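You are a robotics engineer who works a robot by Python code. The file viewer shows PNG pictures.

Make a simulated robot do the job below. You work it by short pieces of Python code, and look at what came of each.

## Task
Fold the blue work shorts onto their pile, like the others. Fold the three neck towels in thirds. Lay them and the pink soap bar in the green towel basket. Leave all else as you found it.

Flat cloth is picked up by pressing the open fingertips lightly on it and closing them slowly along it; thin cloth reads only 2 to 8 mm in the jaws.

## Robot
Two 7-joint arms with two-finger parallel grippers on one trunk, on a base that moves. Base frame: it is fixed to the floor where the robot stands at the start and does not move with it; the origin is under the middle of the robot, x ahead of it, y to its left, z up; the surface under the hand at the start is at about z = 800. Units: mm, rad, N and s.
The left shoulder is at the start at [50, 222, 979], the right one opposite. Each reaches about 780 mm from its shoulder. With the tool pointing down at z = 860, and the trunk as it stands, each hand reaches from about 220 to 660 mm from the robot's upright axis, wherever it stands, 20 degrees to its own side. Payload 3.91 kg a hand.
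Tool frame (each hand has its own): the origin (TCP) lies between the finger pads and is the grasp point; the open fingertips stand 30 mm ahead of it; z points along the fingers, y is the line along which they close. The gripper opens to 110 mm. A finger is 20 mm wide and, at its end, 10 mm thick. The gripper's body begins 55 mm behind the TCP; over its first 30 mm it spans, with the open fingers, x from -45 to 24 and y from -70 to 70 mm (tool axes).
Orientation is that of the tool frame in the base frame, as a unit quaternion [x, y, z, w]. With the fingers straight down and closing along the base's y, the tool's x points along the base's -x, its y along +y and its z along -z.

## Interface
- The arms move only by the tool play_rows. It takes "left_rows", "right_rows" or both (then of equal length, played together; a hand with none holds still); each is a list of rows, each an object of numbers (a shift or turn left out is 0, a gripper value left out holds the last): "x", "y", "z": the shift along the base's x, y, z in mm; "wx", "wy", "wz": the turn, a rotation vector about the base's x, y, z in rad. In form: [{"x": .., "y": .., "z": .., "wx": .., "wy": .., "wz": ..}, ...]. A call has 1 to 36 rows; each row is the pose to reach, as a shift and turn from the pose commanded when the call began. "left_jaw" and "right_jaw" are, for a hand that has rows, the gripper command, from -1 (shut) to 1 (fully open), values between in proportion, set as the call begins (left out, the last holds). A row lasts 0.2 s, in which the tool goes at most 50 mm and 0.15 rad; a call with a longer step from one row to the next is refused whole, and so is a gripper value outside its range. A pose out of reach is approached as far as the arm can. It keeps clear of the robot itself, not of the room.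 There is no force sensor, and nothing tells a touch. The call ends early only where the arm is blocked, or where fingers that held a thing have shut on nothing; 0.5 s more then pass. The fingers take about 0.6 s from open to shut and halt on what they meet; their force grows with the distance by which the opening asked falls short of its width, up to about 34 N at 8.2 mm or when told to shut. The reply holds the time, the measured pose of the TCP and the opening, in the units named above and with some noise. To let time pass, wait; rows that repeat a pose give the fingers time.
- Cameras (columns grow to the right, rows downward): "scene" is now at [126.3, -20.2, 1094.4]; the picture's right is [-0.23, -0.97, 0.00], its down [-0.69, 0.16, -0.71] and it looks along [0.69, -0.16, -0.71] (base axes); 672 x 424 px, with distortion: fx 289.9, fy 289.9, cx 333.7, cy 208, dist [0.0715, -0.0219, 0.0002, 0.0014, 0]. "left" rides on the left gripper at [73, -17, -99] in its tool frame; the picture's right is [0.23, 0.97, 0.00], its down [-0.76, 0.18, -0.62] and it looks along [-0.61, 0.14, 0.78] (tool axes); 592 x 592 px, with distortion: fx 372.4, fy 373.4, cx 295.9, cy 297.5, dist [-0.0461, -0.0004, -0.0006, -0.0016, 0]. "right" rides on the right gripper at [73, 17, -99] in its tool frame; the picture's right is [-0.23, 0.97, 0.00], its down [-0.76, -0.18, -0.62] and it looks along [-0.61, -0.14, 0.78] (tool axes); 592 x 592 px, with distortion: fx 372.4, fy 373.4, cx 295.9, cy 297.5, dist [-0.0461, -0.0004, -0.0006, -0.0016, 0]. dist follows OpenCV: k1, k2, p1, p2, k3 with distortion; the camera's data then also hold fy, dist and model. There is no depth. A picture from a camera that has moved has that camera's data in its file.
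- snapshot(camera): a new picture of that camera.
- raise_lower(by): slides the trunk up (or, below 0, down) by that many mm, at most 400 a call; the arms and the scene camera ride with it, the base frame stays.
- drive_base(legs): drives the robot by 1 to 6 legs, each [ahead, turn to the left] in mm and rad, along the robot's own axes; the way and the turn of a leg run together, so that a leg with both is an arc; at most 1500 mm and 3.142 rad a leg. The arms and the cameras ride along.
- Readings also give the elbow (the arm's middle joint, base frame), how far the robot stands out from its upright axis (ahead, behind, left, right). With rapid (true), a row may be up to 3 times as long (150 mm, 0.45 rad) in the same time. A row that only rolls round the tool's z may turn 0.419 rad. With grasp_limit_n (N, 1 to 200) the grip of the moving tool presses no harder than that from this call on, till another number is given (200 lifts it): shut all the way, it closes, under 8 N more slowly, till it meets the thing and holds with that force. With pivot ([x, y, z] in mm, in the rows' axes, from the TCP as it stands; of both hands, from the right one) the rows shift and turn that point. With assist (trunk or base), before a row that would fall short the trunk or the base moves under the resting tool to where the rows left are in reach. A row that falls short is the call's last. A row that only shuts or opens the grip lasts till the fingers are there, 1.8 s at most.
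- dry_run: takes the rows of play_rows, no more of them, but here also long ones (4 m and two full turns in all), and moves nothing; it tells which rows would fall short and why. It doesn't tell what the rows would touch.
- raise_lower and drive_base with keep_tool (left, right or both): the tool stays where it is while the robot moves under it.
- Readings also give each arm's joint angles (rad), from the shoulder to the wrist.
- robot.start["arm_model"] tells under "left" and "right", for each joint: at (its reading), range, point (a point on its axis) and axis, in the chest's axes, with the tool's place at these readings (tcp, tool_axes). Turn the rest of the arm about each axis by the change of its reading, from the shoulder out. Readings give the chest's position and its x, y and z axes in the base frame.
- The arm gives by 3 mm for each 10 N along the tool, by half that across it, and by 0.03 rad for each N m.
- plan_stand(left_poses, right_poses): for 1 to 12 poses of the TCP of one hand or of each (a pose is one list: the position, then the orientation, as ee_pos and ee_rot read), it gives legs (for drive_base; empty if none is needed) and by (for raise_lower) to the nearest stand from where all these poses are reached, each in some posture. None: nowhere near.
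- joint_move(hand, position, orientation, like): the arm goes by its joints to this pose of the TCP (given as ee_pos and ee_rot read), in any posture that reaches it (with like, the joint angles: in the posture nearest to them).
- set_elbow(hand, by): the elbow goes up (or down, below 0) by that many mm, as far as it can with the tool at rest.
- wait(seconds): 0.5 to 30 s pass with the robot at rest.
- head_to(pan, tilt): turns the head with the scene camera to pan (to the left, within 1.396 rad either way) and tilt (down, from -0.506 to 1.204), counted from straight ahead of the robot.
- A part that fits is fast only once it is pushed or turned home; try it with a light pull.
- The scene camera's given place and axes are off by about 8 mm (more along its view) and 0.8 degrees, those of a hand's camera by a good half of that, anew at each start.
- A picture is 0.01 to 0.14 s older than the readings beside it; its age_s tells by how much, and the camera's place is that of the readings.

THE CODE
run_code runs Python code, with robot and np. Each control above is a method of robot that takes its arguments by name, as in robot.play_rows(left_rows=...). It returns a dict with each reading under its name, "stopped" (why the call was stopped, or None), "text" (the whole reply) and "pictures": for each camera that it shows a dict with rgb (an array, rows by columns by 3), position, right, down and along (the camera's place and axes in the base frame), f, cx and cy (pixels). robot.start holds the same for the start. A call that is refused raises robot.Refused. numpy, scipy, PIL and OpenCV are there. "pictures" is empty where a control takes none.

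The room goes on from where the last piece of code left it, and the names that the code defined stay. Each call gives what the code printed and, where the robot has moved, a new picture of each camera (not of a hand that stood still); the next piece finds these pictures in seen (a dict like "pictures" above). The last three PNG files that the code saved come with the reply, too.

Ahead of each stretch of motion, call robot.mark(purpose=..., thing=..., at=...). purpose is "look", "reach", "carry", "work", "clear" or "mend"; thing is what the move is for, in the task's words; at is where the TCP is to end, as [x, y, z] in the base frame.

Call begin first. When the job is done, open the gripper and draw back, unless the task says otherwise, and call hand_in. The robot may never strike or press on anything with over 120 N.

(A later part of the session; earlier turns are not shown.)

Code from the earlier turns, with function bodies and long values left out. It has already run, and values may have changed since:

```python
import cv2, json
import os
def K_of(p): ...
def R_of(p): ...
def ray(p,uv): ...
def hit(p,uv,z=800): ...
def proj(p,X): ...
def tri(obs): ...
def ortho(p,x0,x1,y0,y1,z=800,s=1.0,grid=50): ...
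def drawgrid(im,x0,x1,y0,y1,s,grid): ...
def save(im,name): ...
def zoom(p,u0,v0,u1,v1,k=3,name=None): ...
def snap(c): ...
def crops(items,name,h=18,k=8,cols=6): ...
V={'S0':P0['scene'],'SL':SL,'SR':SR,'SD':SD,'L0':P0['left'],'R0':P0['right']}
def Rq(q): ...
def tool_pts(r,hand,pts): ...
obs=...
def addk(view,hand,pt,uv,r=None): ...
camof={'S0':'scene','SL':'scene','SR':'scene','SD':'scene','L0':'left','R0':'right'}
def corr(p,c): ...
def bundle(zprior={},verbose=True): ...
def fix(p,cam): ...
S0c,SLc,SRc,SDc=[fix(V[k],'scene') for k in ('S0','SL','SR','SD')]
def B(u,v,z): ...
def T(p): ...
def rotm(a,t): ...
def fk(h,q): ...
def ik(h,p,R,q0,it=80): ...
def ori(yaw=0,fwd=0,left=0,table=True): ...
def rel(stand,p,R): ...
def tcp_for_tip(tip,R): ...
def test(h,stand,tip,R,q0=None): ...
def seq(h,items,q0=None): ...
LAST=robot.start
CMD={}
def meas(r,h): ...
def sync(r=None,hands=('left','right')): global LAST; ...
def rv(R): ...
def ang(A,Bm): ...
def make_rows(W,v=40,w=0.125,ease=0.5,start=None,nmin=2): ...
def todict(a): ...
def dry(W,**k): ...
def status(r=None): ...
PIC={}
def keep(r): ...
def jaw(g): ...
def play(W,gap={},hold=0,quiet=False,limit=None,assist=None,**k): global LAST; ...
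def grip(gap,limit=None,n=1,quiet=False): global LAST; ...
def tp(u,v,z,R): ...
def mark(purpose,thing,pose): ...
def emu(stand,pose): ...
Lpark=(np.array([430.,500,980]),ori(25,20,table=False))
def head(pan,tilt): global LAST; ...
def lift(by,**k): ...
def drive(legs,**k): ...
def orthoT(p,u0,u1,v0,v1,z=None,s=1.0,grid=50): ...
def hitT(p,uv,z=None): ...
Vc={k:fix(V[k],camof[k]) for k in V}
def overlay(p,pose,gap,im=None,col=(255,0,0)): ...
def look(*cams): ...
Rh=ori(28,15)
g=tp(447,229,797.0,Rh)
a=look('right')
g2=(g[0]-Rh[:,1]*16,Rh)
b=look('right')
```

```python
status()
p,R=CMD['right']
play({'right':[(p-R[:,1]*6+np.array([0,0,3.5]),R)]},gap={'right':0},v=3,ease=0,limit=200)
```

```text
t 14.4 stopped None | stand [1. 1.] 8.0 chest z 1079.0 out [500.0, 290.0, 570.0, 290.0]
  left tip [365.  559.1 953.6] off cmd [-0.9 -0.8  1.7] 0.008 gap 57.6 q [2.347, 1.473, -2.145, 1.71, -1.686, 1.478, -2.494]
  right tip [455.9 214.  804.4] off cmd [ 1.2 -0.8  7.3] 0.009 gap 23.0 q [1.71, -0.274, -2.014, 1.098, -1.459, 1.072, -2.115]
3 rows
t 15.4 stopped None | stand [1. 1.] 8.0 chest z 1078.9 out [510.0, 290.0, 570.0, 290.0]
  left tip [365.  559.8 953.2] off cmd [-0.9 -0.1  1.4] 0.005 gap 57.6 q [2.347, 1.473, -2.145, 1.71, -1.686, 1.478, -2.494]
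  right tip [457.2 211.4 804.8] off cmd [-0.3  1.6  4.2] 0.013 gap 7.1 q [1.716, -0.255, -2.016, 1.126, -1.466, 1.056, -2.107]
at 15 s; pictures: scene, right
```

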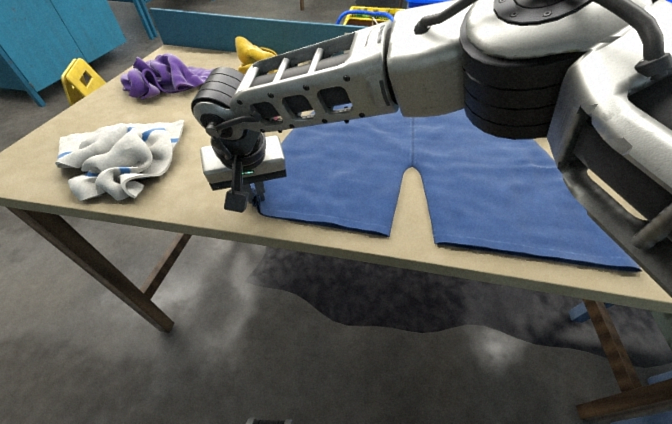

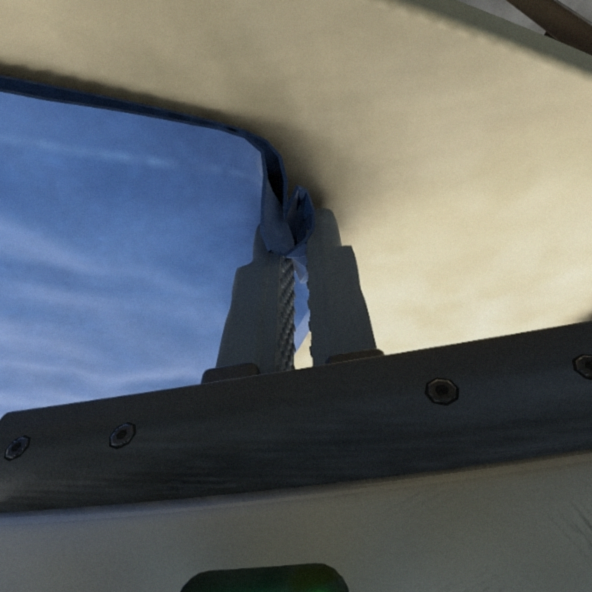

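```python
st1=(160,-42,-35,1080)
hold=tp(515,-55,940,ori(12,12))
WR=[hold,emu(st1,hold),emu(st1,hold),emu(st1,tp(470,-190,960,ori(-10,5))),emu(st1,tp(461,-350,810,ori(-35,15)))]
WL=[Lpark,Lpark]+[emu(st1,x) for x in [tp(872,100,800,ori(0,20)),tp(872,-73,950,ori(0,30)),tp(872,-240,810,ori(-10,40))]]
d=dry({'left':WL,'right':WR}); print(d)
if 'every row' in d[1]:
    mark('work','blue work shorts, fold left half over',hold)
    play({'right':[tp(462,180,850,ori(26,15)),tp(485,70,935,ori(18,13)),hold]},v=30)
```

```text
(35, 'every row is in reach')
13 rows
t 18.4 stopped None | stand [1. 1.] 8.0 chest z 1078.9 out [530.0, 290.0, 570.0, 430.0]
  left tip [365.6 559.8 952.9] off cmd [-0.3 -0.1  1. ] 0.008 gap 57.6 q [2.347, 1.473, -2.145, 1.71, -1.686, 1.478, -2.494]
  right tip [515.1 -54.9 940.5] off cmd [0.1 0.2 0.5] 0.005 gap 3.8 q [2.058, 0.538, -1.979, 1.663, -1.344, 1.283, -2.171]
at 19 s; pictures: scene, right
```

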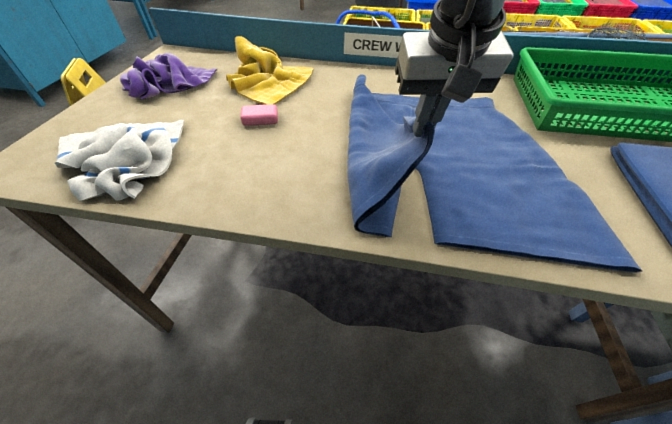

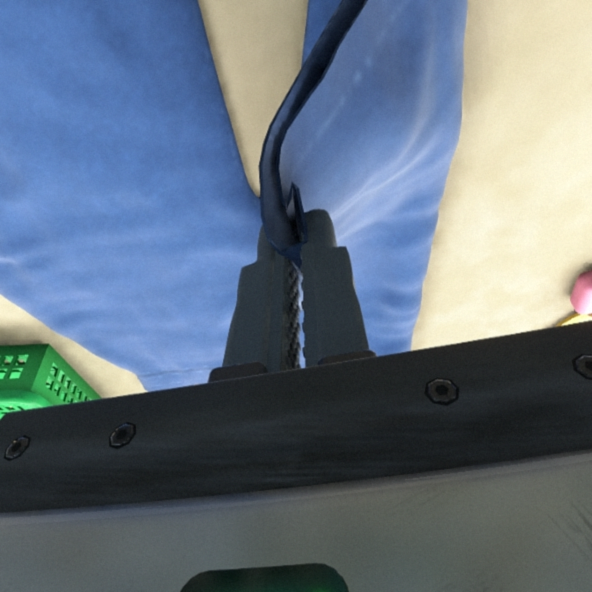

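```python
mark('reach','blue work shorts, left waist corner',tp(880,70,850,ori(0,20)))
drive([[169,-0.75]],keep_tool='right')
head(0.55,0.7)
```

```text
drive took 7.7
t 26.1 stopped None | stand [162. -43.] -35.7 chest z 1079.3 out [460.0, 290.0, 570.0, 290.0]
  left tip [811.1 114.1 952.8] off cmd [0. 0. 0.] 0.0 gap 57.6 q [2.327, 1.473, -2.122, 1.71, -1.688, 1.484, -2.494]
  right tip [514.9 -58.7 940.2] off cmd [0. 0. 0.] 0.0 gap 3.8 q [2.054, -0.269, -1.681, 1.56, -1.269, 1.234, -2.162]
at 27 s; pictures: scene, right, left
```

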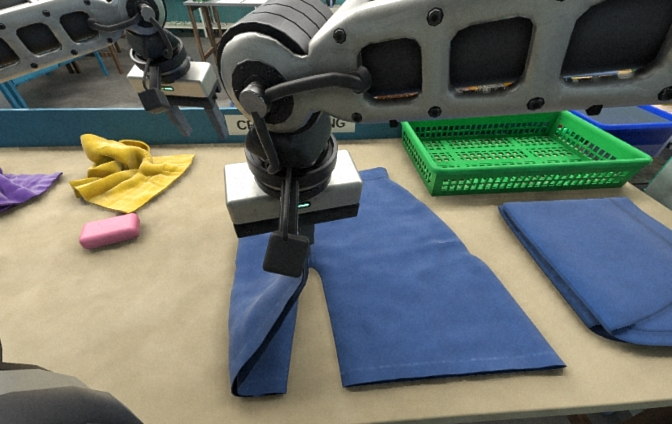

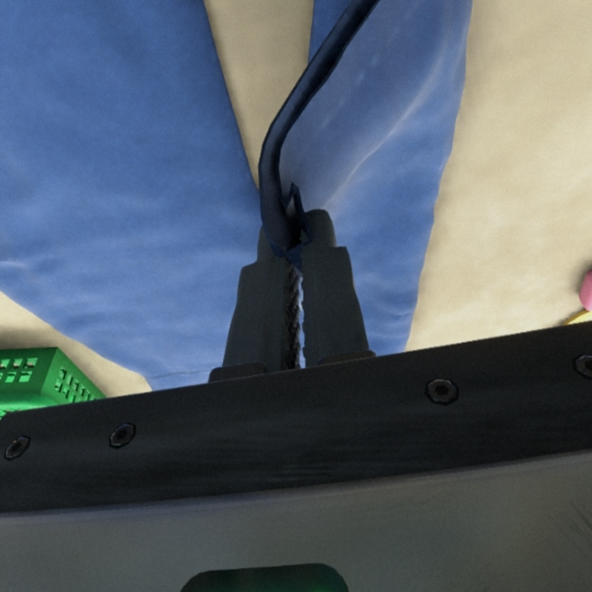

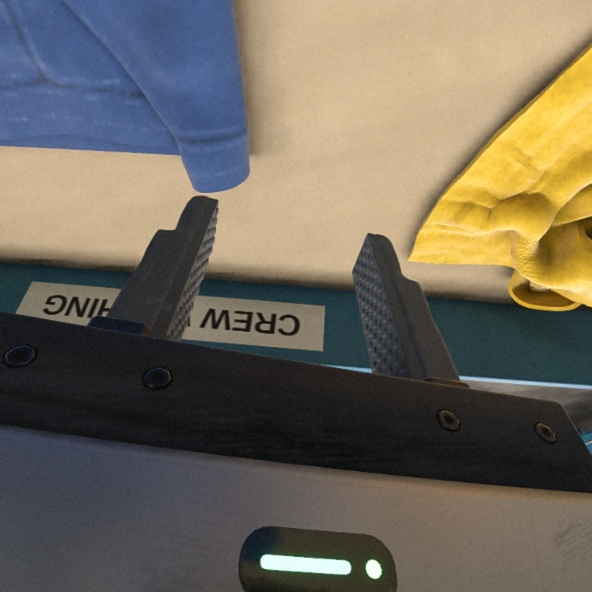

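```python
HIST=[]
def grab():
    d={c:fix(p,c) for c,p in seen.items()}; HIST.append(d); PIC.update(d); return d
d=grab()
print(sorted(os.listdir('.')))
zoom(d['left'],60,20,330,230,4,'a.png')
for z in (800,820,840,860,880):
    print(z,np.round(hitT(d['left'],[(194,188),(222,191),(248,178),(182,154),(100,148),(246,130)],z)[:,:2]).tolist(), np.round(hitT(Vc['S1'],[(363,75),(355,80)],z)[:,:2]).tolist())
print('check',np.round(hitT(d['scene'],[(566,366),(343,387),(287,393)],802)))
```

```text
['.link', '.mark', '.new', '.shown', 'a.png', 'b.png', 'c.png', 'now.json', 'pics', 'printed.txt']
800 [[933.0, 18.0], [934.0, 43.0], [917.0, 67.0], [897.0, 15.0], [896.0, -54.0], [871.0, 69.0]] [[997.0, 76.0], [961.0, 95.0]]
820 [[914.0, 26.0], [915.0, 49.0], [899.0, 72.0], [881.0, 23.0], [880.0, -40.0], [857.0, 73.0]] [[952.0, 73.0], [918.0, 91.0]]
840 [[895.0, 34.0], [896.0, 55.0], [882.0, 76.0], [865.0, 32.0], [864.0, -26.0], [843.0, 77.0]] [[907.0, 69.0], [875.0, 86.0]]
860 [[876.0, 42.0], [877.0, 61.0], [864.0, 80.0], [849.0, 40.0], [848.0, -12.0], [829.0, 81.0]] [[862.0, 66.0], [832.0, 82.0]]
880 [[857.0, 50.0], [858.0, 67.0], [847.0, 84.0], [833.0, 48.0], [832.0, 2.0], [815.0, 86.0]] [[817.0, 63.0], [789.0, 78.0]]
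check [[ 422. -394.  802.]
 [ 416. -106.  802.]
 [ 415.  -38.  802.]]
at 27 s; pictures: a.png
```

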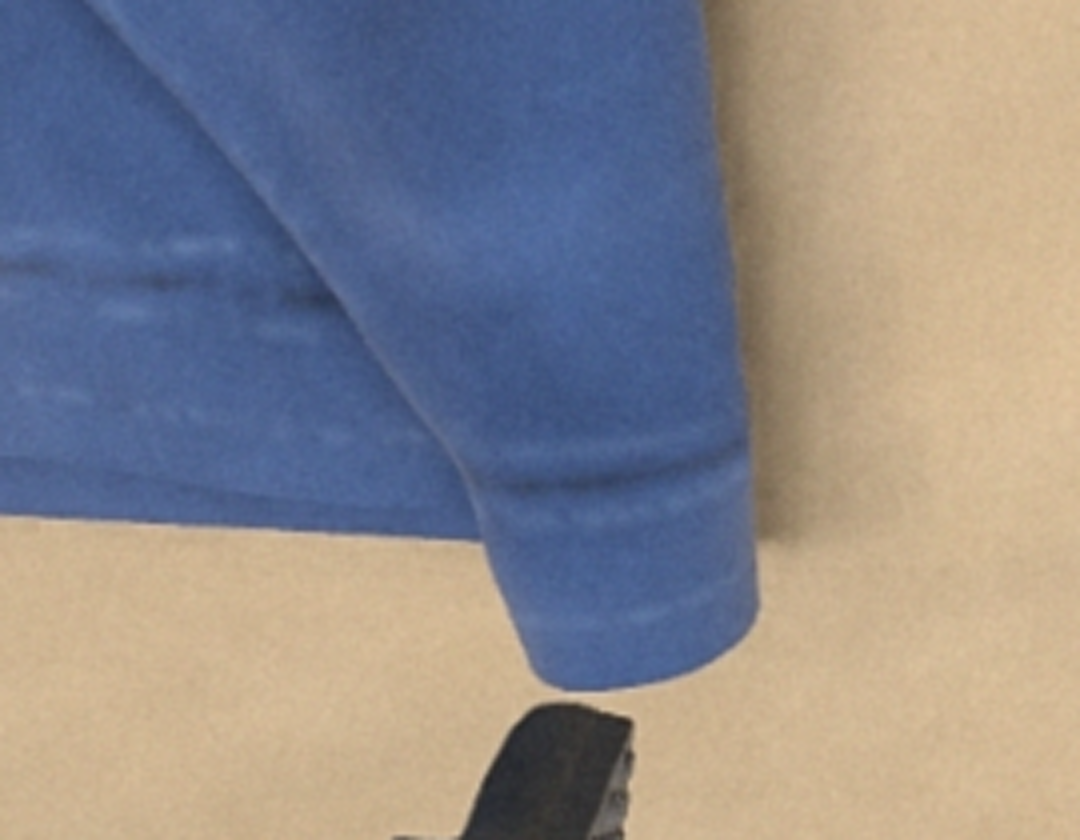

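```python
Lprev=d['left']
Rw=ori(0,22)
mark('reach','blue work shorts, left waist corner',tp(863,55,832,Rw))
play({'left':[tp(830,70,915,ori(-3,21)),tp(846,56,878,Rw)]},gap={'left':76},v=30)
b=look('left')
im=overlay(b,tp(863,55,832,Rw),76)
save(cv2.resize(im,None,fx=1.6,fy=1.6,interpolation=cv2.INTER_CUBIC),'a.png')
```

```text
5 rows
t 28.9 stopped None | stand [162. -43.] -35.7 chest z 1079.3 out [540.0, 290.0, 560.0, 290.0]
  left tip [846.1  56.2 877.8] off cmd [ 0.1  0.2 -0.2] 0.004 gap 75.6 q [2.061, 1.23, -2.187, 1.602, -1.744, 1.199, -2.128]
  right tip [515.1 -58.9 940.1] off cmd [ 0.1 -0.2 -0.1] 0.0 gap 3.8 q [2.054, -0.269, -1.681, 1.56, -1.269, 1.234, -2.162]
at 29 s; pictures: scene, left, a.png
```

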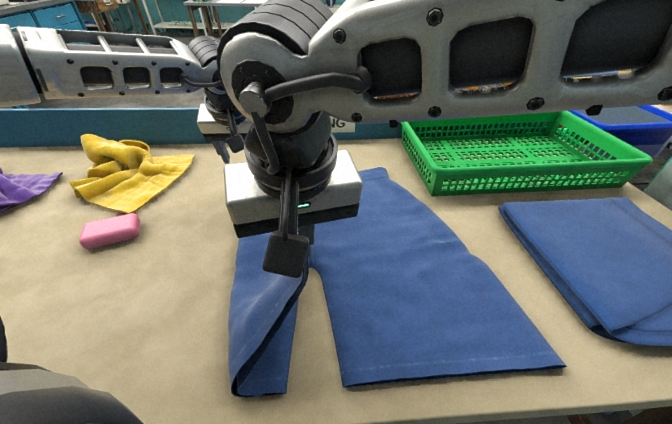

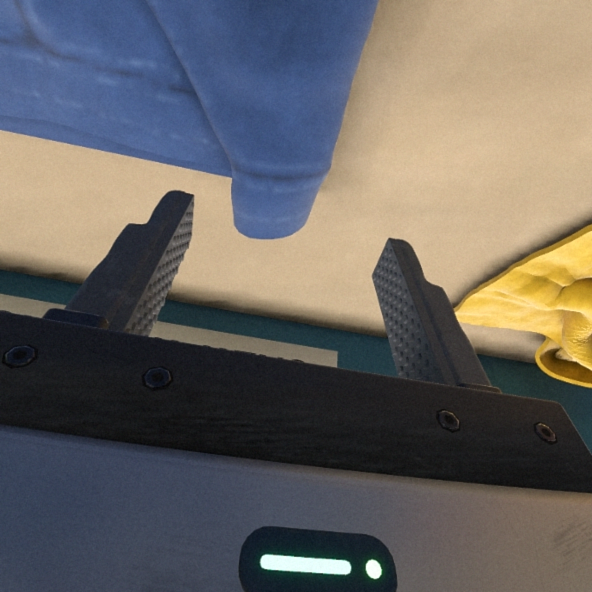

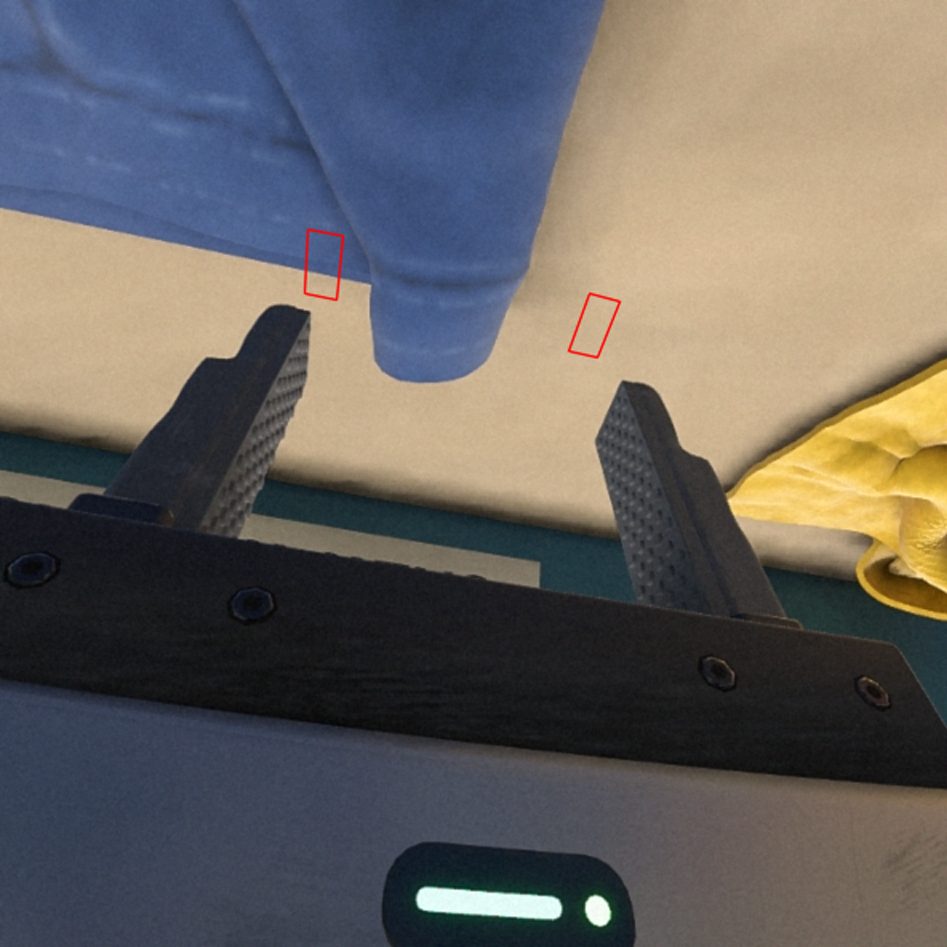

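```python
for a_,b_ in [((208,192),(262,239)),((181,141),(236,168)),((197,188),(238,230))]:
    X,e=tri([(Lprev,a_),(b,b_)]); print(np.round(T(X)),e)
for z in (840,850,860): print(z,np.round(hitT(b,[(236,228),(262,239),(304,225),(233,172),(329,168)],z)[:,:2]).tolist())
```

```text
[890.  47. 847.] [array([ 0.3, -0.5]), array([-0.5,  0.7])]
[864.  28. 827.] [array([-0.,  0.]), array([ 0., -0.])]
[900.  34. 836.] [array([-0.6,  0.9]), array([ 1. , -1.2])]
840 [[894.0, 33.0], [899.0, 48.0], [880.0, 68.0], [855.0, 28.0], [840.0, 69.0]]
850 [[882.0, 33.0], [886.0, 47.0], [869.0, 65.0], [845.0, 29.0], [832.0, 67.0]]
860 [[869.0, 34.0], [873.0, 47.0], [857.0, 63.0], [836.0, 30.0], [823.0, 65.0]]
at 29 s; pictures: none, as the robot has not moved
```

```python
play({'left':[tp(872,50,819,Rw)]},v=22)
a=look('left')
grip({'left':0},limit=30)
b=look('left')
save(np.hstack([a['rgb'],b['rgb']]),'a.png')
```

```text
5 rows
t 30.5 stopped None | stand [162. -43.] -35.7 chest z 1078.9 out [560.0, 290.0, 550.0, 290.0]
  left tip [872.3  50.3 818.7] off cmd [ 0.3  0.2 -0.3] 0.003 gap 75.6 q [1.827, 1.147, -2.119, 1.44, -1.758, 1.047, -2.136]
  right tip [515.1 -58.9 940.2] off cmd [ 0.1 -0.2  0. ] 0.0 gap 3.8 q [2.054, -0.269, -1.681, 1.56, -1.269, 1.236, -2.162]
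t 32.6 stopped None | stand [162. -43.] -35.7 chest z 1078.9 out [550.0, 290.0, 550.0, 290.0]
  left tip [872.3  50.3 818.9] off cmd [ 0.3  0.2 -0.1] 0.004 gap 9.1 q [1.827, 1.147, -2.119, 1.442, -1.758, 1.047, -2.136]
  right tip [515.1 -58.9 940.1] off cmd [ 0.1 -0.2 -0.1] 0.0 gap 3.8 q [2.054, -0.269, -1.681, 1.56, -1.269, 1.236, -2.162]
at 33 s; pictures: scene, left, a.png
```

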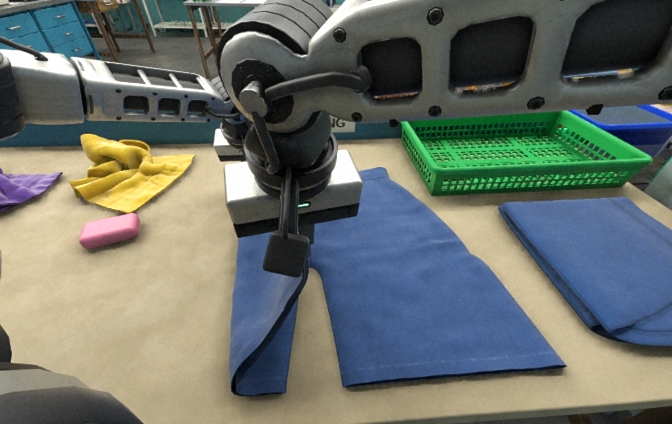

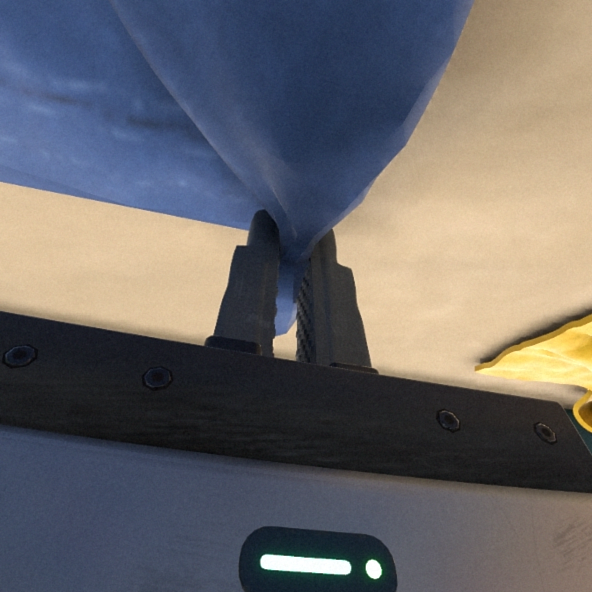

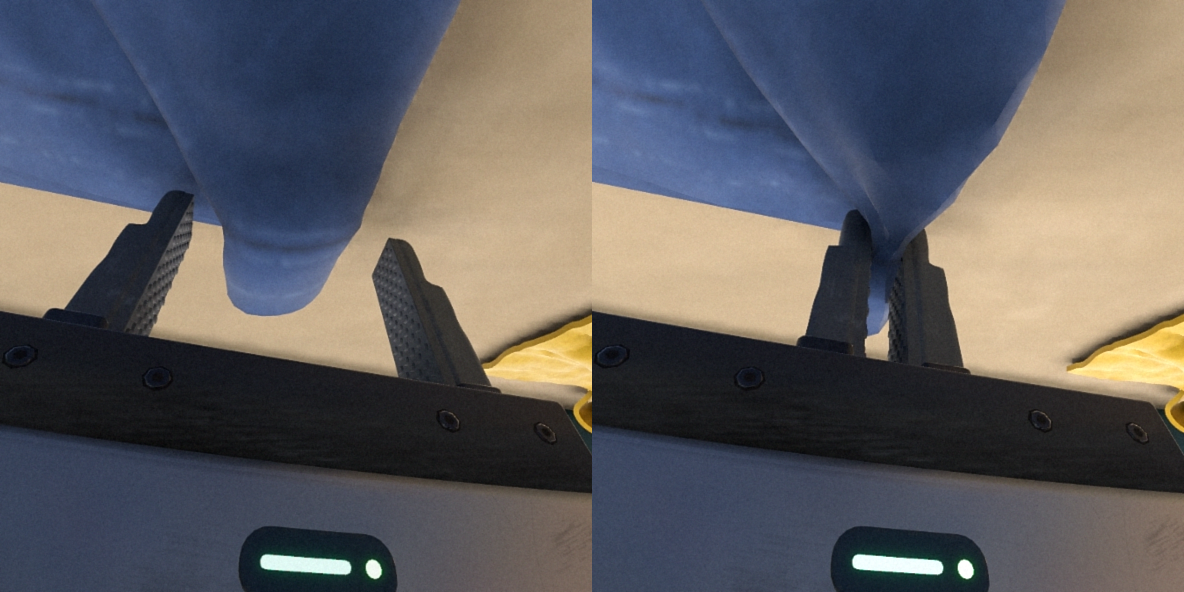

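```python
WL=[tp(872,-10,880,ori(0,24,0)),tp(872,-80,905,ori(0,26,6)),tp(872,-150,878,ori(0,28,14)),tp(873,-203,836,ori(0,30,20))]
WR=[tp(490,-90,975,ori(5,10)),tp(468,-160,975,ori(-3,8,6)),tp(462,-270,902,ori(-15,8,18)),tp(461,-343,832,ori(-24,8,28))]
d=dry({'left':WL,'right':WR},v=28); print(d)
if 'every row' in d[1]:
    mark('work','blue work shorts, fold left half onto right half',WR[-1])
    play({'left':WL,'right':WR},v=28,limit=200)
    s_=head(0.3,0.75)
    save(orthoT(s_,370,1000,-550,100,z=812,s=1.5),'a.png')
```

```text
(17, 'left hand would fall short: row 17 (row 17: joint 4 at its end (1 is at the shoulder); short by 4.0 mm and 0.0 rad; no clear posture reaches the last pose from here; it does with the base 100.0 mm ahead and 0.0 to the left; it does with the tool turned by [-0.157, -0.157, -0.14] rad about the base axes; with assist the robot looks for a place from which the rows are in reach)')
at 33 s; pictures: scene
```

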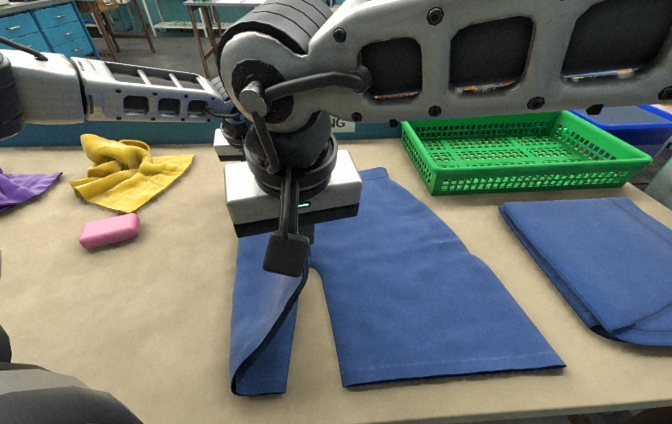

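```python
WL=[tp(872,-10,880,ori(0,25,0)),tp(872,-80,905,ori(0,29,3)),tp(872,-150,878,ori(0,33,7)),tp(873,-203,836,ori(0,36,10))]
d=dry({'left':WL,'right':WR},v=28); print(d)
if 'every row' in d[1]:
    mark('work','blue work shorts, fold left half onto right half',WR[-1])
    play({'left':WL,'right':WR},v=28,limit=200)
    s_=head(0.3,0.75)
    save(orthoT(s_,370,1000,-550,100,z=812,s=1.5),'a.png')
```

```text
(17, 'every row is in reach')
17 rows
t 36.6 stopped None | stand [162. -43.] -35.7 chest z 1079.9 out [690.0, 290.0, 370.0, 490.0]
  left tip [ 872.8 -203.   836.1] off cmd [-0.4  0.1 -0. ] 0.006 gap 9.2 q [1.641, 0.3, -2.059, 0.873, -1.894, 1.23, -1.74]
  right tip [ 461.4 -343.   831.7] off cmd [ 0.4  0.  -0.2] 0.003 gap 4.0 q [1.639, 0.789, -1.843, 1.902, -1.349, 0.892, -2.382]
at 38 s; pictures: scene, right, left, a.png
```

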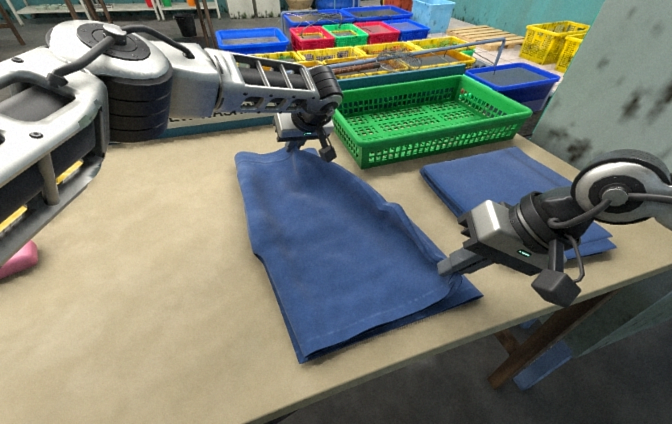

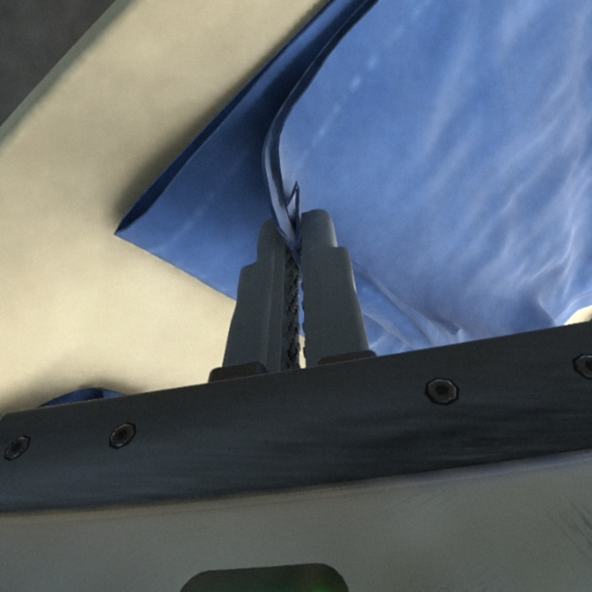

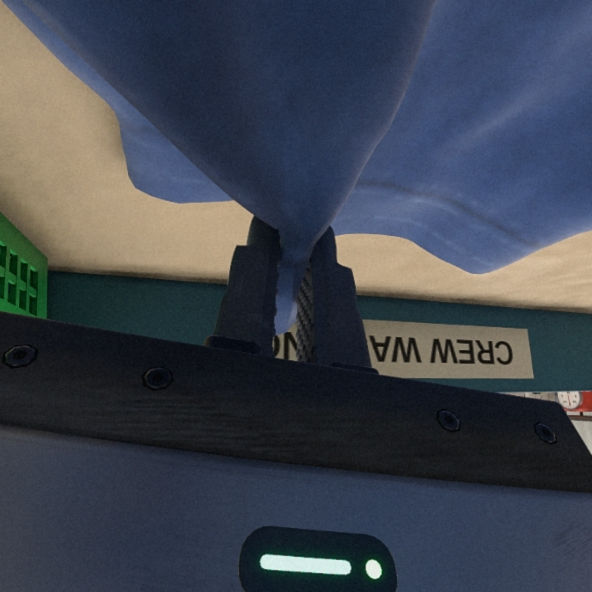

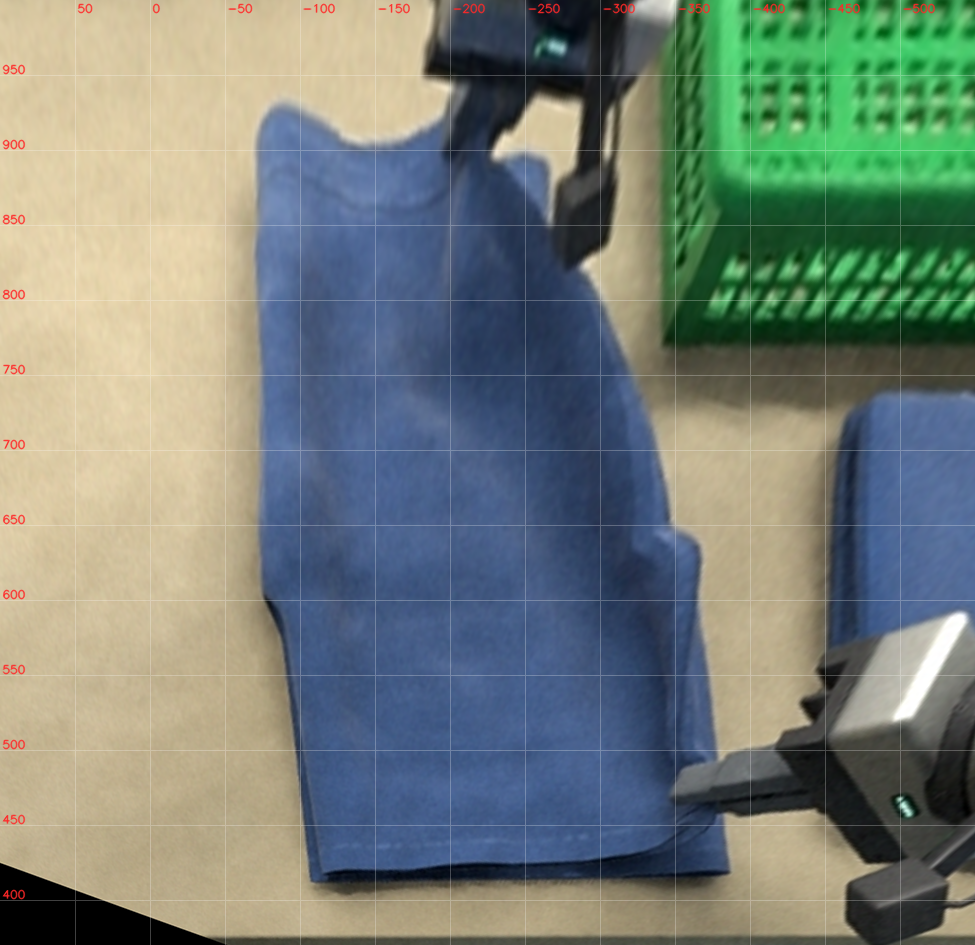

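```python
d=grab(); Sfold=d['scene']
WL=[tp(872,-210,836,ori(0,36,10)),tp(862,-226,850,ori(0,38,8)),tp(820,-225,900,ori(0,33,4)),tp(640,-130,950,ori(0,18))]
WR=[tp(456,-349,826,ori(-24,8,28)),tp(454,-375,838,ori(-24,8,30)),tp(445,-400,885,ori(-30,6,20)),tp(420,-380,950,ori(-50,0,0))]
d=dry({'left':WL,'right':WR},v=[5,14,30,45]); print(d)
if 'every row' in d[1]:
    mark('clear','blue work shorts',WR[-1])
    play({'left':WL,'right':WR},v=[5,14,30,45],gap={'left':70,'right':60})
    s_=look('scene')
    save(orthoT(s_,370,1000,-800,0,z=812,s=1.5),'a.png')
```

```text
(13, 'every row is in reach')
13 rows
t 40.9 stopped None | stand [162. -43.] -35.7 chest z 1079.1 out [480.0, 290.0, 490.0, 450.0]
  left tip [ 639.8 -129.7  950.3] off cmd [-0.3  0.3  0.3] 0.004 gap 70.3 q [2.058, 0.789, -1.874, 2.0, -1.552, 1.548, -1.356]
  right tip [ 419.6 -380.   950.1] off cmd [-0.4 -0.1  0.1] 0.005 gap 60.2 q [2.063, 0.625, -1.871, 1.857, -1.19, 1.464, -1.737]
at 41 s; pictures: scene, right, left, a.png
```

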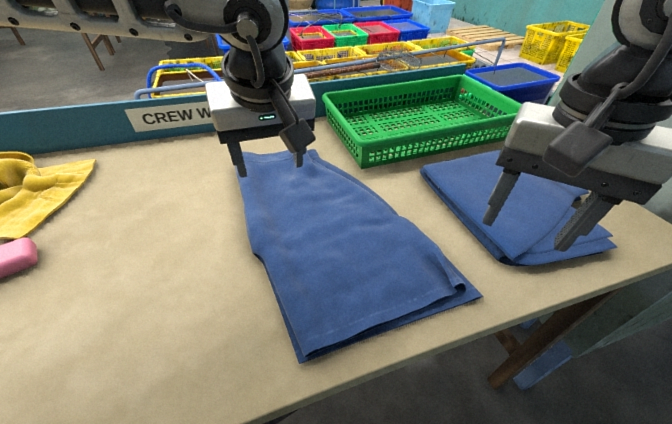

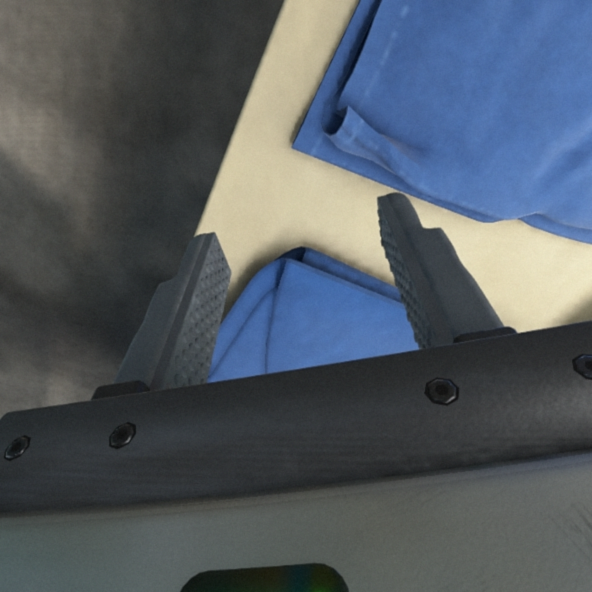

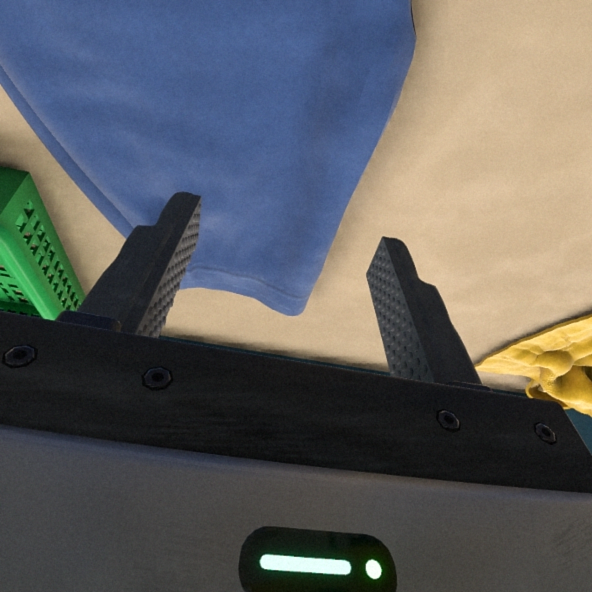

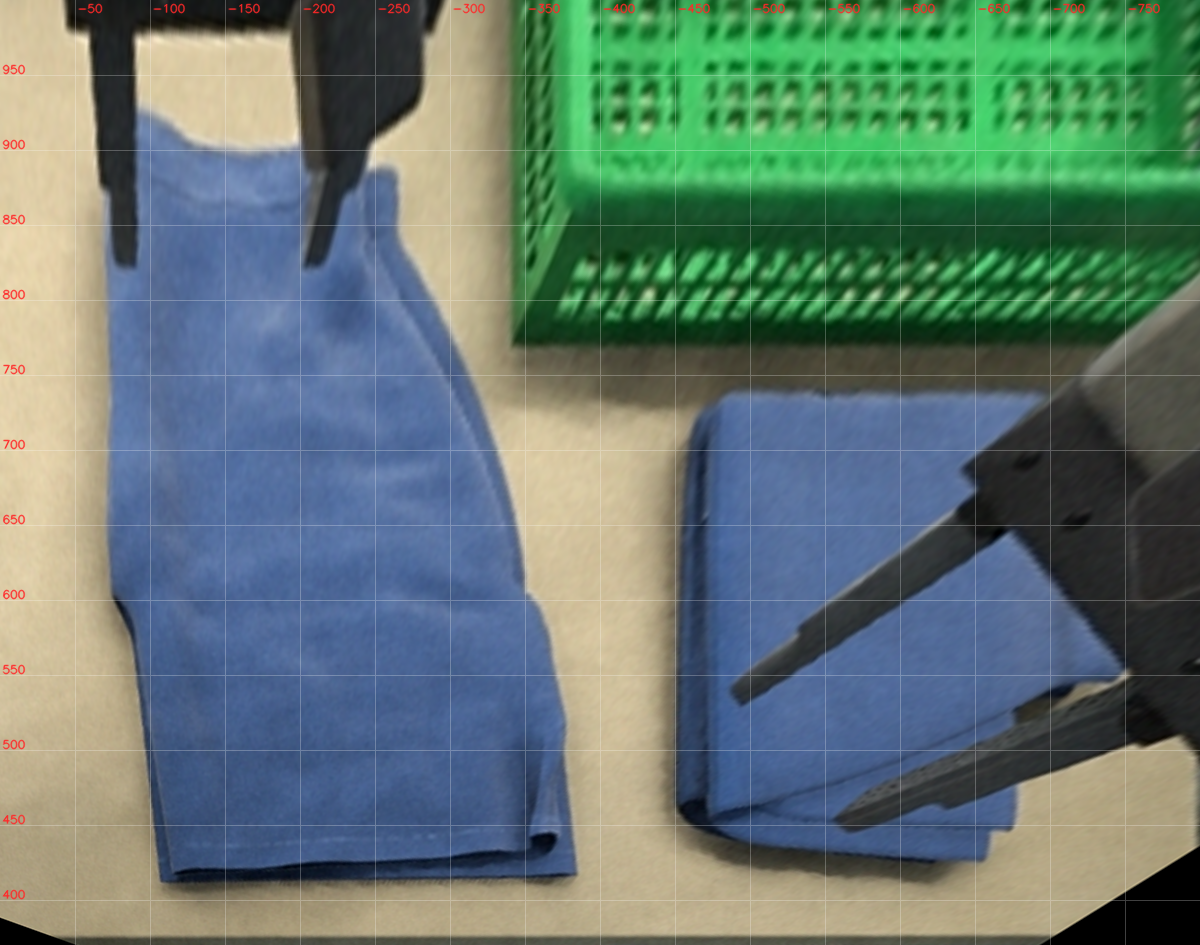

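```python
d=grab(); S3=d['scene']; R3=d['right']; L3=d['left']
S2=HIST[0]['scene']
save(np.hstack([zoom(R3,270,70,450,220,4),cv2.resize(zoom(S3,225,135,345,235,6),(720,600))]),'a.png')
crops([('S0',S0c,(517,87)),('SR',SRc,(296,140)),('S2',S2,(503,204)),('S3',S3,(423,165)),
('S0',S0c,(642,84)),('SR',SRc,(360,122)),('S2',S2,(630,197)),('Sf',Sfold,(516,147)),
('hemA SR',SRc,(425,156)),('hemA S3',S3,(611,234)),('hemB SR',SRc,(428,162)),('hemB S3',S3,(615,247)),
('S0',S0c,(602,165)),('SR',SRc,(368,178)),('S2',S2,(609,334)),('S3',S3,(513,256)),('R3',R3,(286,259)),('w SR',SRc,(409,138))],'b.png',h=15,k=8)
```

```text
at 41 s; pictures: a.png, b.png
```

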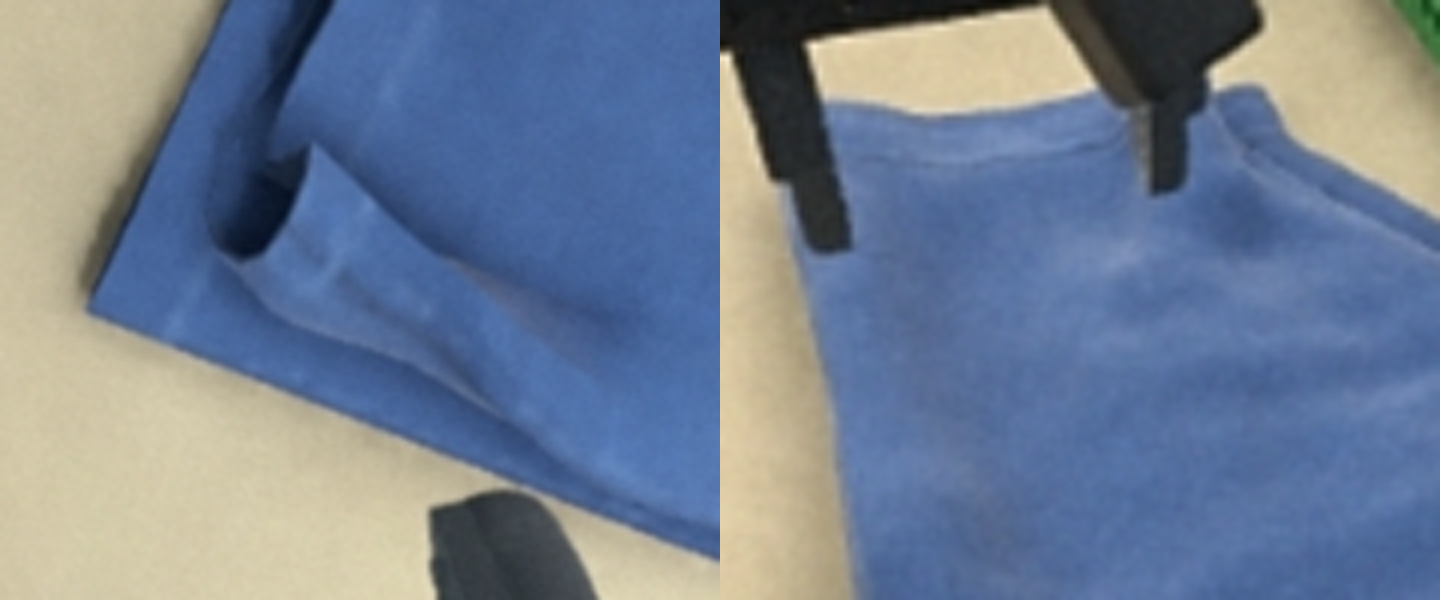

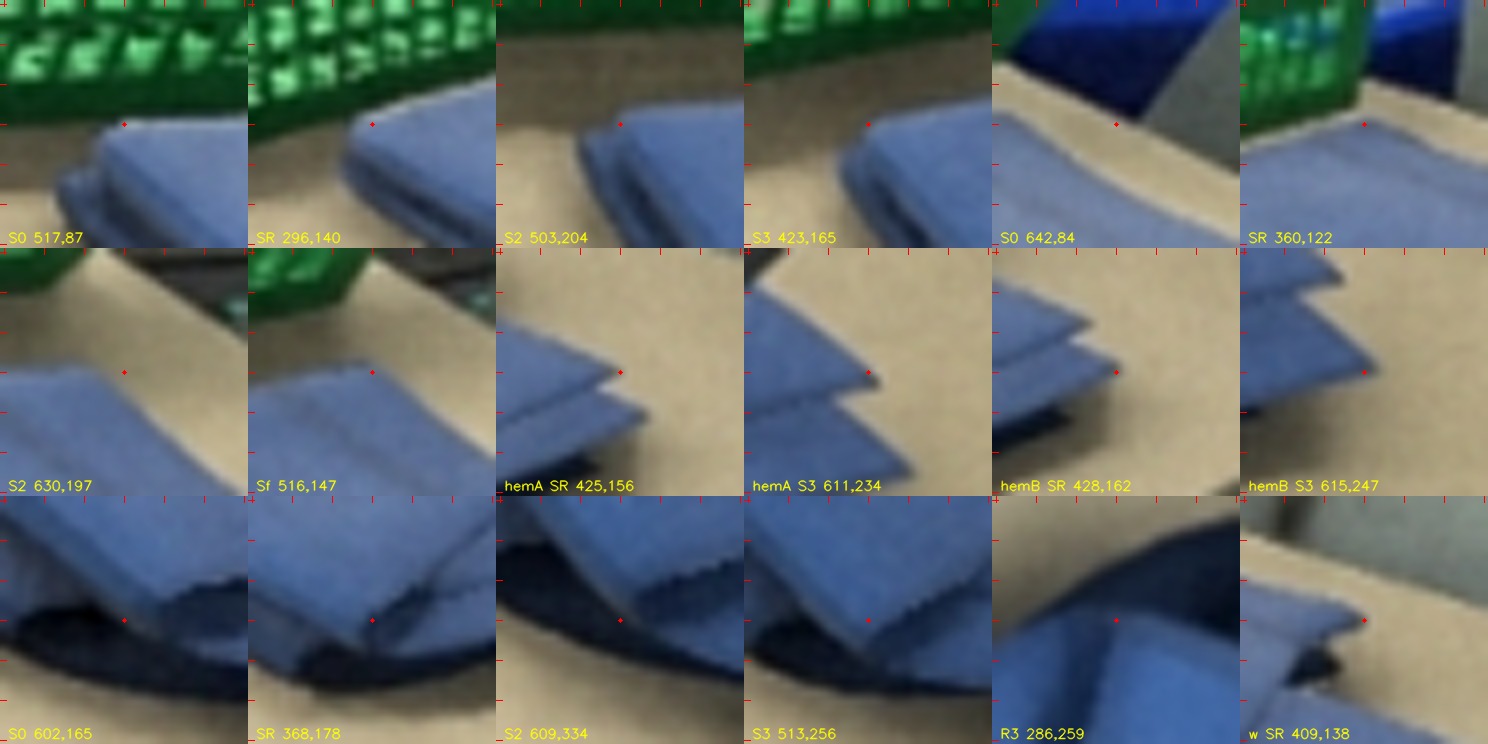

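```python
def TT(o,nm=''):
    X,e=tri(o); print(nm,np.round(T(X)),[x.tolist() for x in e]); return T(X)
TT([(S0c,(515.5,87)),(SRc,(295,140)),(S2,(504,202.3)),(S3,(423.5,164.5))],'far left top')
TT([(S0c,(628.5,83)),(SRc,(360.5,121.3)),(S2,(626,196.3)),(Sfold,(515.7,145.5))],'far right (waist centre)')
TT([(SRc,(425,155.8)),(S3,(612.6,235.3))],'hem A')
TT([(SRc,(428.5,161.7)),(S3,(617,246.7))],'hem B')
TT([(S0c,(606.5,163.5)),(SRc,(367.5,178.5)),(S2,(611,332)),(S3,(513,256.5)),(R3,(286,259))],'near left top')
print('waist side',np.round(hitT(SRc,(409,138),828)))
crops([('S0',S0c,(414,24)),('SR',SRc,(190,103)),('S2',S2,(401,120)),('S3',S3,(323,93)),('S0',S0c,(655,48)),('SR',SRc,(364,96)),('S2',S2,(650,158)),('Sf',Sfold,(531,111)),('S2',S2,(433,166)),('S3',S3,(361,142)),('S2',S2,(565,108)),('S3',S3,(465,75)),('SR',SRc,(312,82)),('S2 b',S2,(432,194)),('S3 b',S3,(362,168))],'b.png',h=15,k=8)
print('curl',np.round(hitT(R3,[(348,106),(330,134),(293,147)],815)))
TT([(R3,(293,147.5)),(S3,(483,297))],'bottom hem corner')
TT([(R3,(348,106)),(S3,(457,282))],'curl tip')
```

```text
far left top [ 723. -473.  826.] [[0.5, 0.6], [-1.0, 0.0], [0.6, -0.3], [0.3, 0.1]]
far right (waist centre) [ 730. -733.  820.] [[-0.4, -0.3], [0.4, -0.0], [-0.6, -0.0], [0.2, 0.2]]
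hem A [ 442. -657.  823.] [[0.2, -0.2], [-0.5, 0.1]]
hem B [ 424. -647.  817.] [[0.3, -0.2], [-0.8, 0.1]]
near left top [ 453. -467.  823.] [[0.9, -0.8], [-0.5, 0.6], [0.2, -1.3], [0.2, 1.8], [0.1, 1.0]]
waist side [ 530. -711.  828.]
curl [[ 440. -348.  815.]
 [ 438. -368.  815.]
 [ 420. -387.  815.]]
bottom hem corner [ 421. -392.  800.] [[-1.4, 0.0], [-0.7, -0.4]]
curl tip [ 435. -345.  839.] [[0.6, 0.1], [0.2, 0.2]]
at 41 s; pictures: b.png
```

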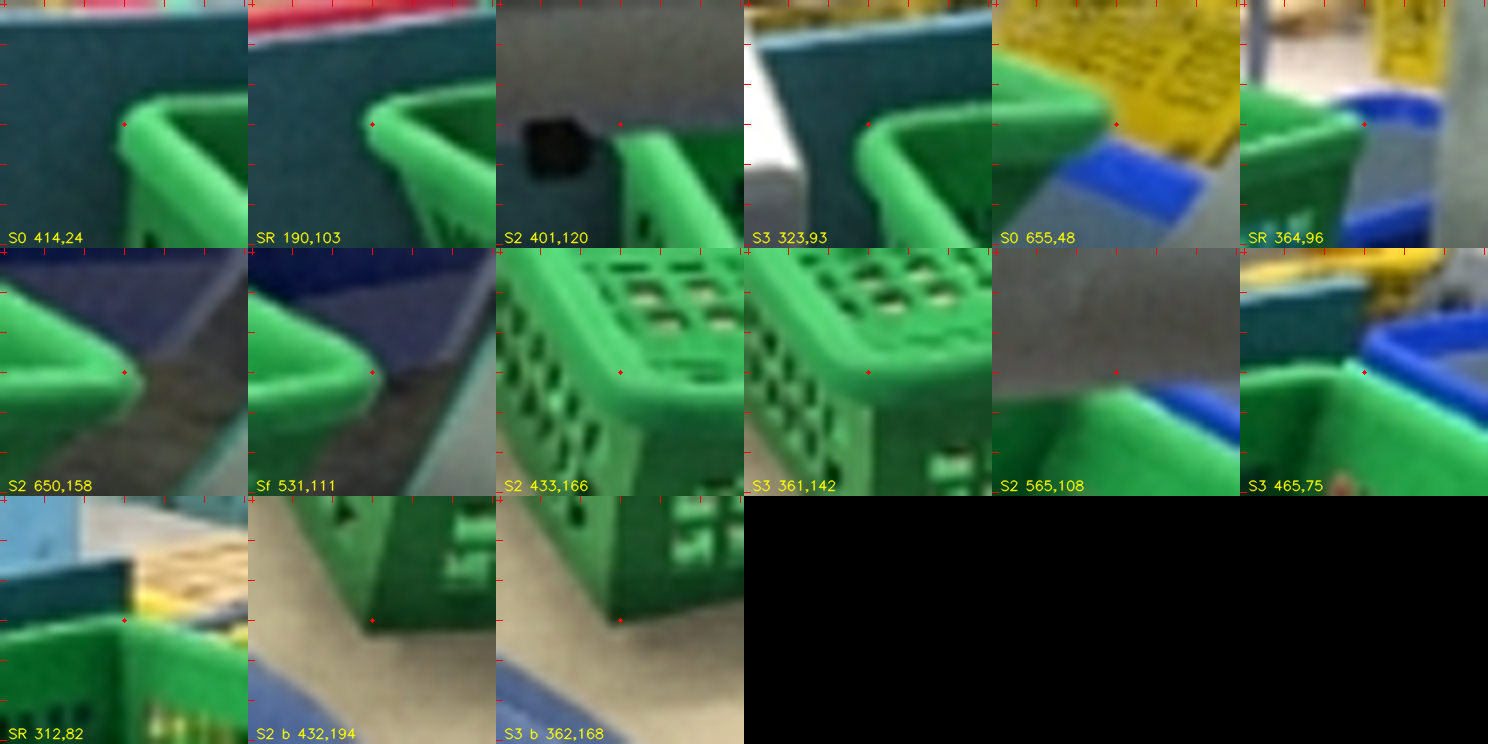

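```python
def fp(u,v,z,R,gap,side):
    """pose with the inner face of finger `side` (+1/-1 along tool y) at table point u,v,z"""
    return (tcp_for_tip(B(u,v,z)-side*gap/2*R[:,1],R),R)
RL=ori(45,0,-8); RR0=ori(-45,0,0); RR=ori(-45,0,8)
gl=fp(459,-148,808,RL,66,-1)
prel=(gl[0]+np.array([0,0,45]),RL)
WL=[tp(520,-125,915,ori(28,6,-5)),(gl[0]+B(10,0,65),ori(42,1,-8)),prel]
WR=[tp(462,-330,880,RR0),fp(474,-318,826,RR0,6,1),fp(468,-340,816,RR0,6,1)]
d=dry({'left':WL+[gl],'right':WR+[fp(467,-345,806,RR,70,1)]},v=[40,30,12,10]); print(d)
if 'every row' in d[1]:
    mark('reach','blue work shorts, hem corners',WR[-1])
    play({'left':WL,'right':WR},v=[40,30,12],gap={'left':66,'right':6})
    a,b=look('left','right')
    save(np.hstack([overlay(a,gl,66),overlay(b,fp(467,-345,806,RR,70,1),70)]),'a.png')
```

```text
(16, 'every row is in reach')
11 rows
t 43.4 stopped None | stand [162. -43.] -35.7 chest z 1080.2 out [470.0, 290.0, 430.0, 390.0]
  left tip [ 435.7 -124.9  848.6] off cmd [-0.2 -0.1  0.2] 0.004 gap 66.2 q [1.892, 0.557, -1.922, 2.47, -1.679, 1.272, 0.166]
  right tip [ 465.8 -342.1  816. ] off cmd [-0.1  0.   0. ] 0.002 gap 6.5 q [1.794, 0.4, -1.991, 1.747, -1.417, 1.211, -1.702]
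at 43 s; pictures: scene, right, left, a.png
```

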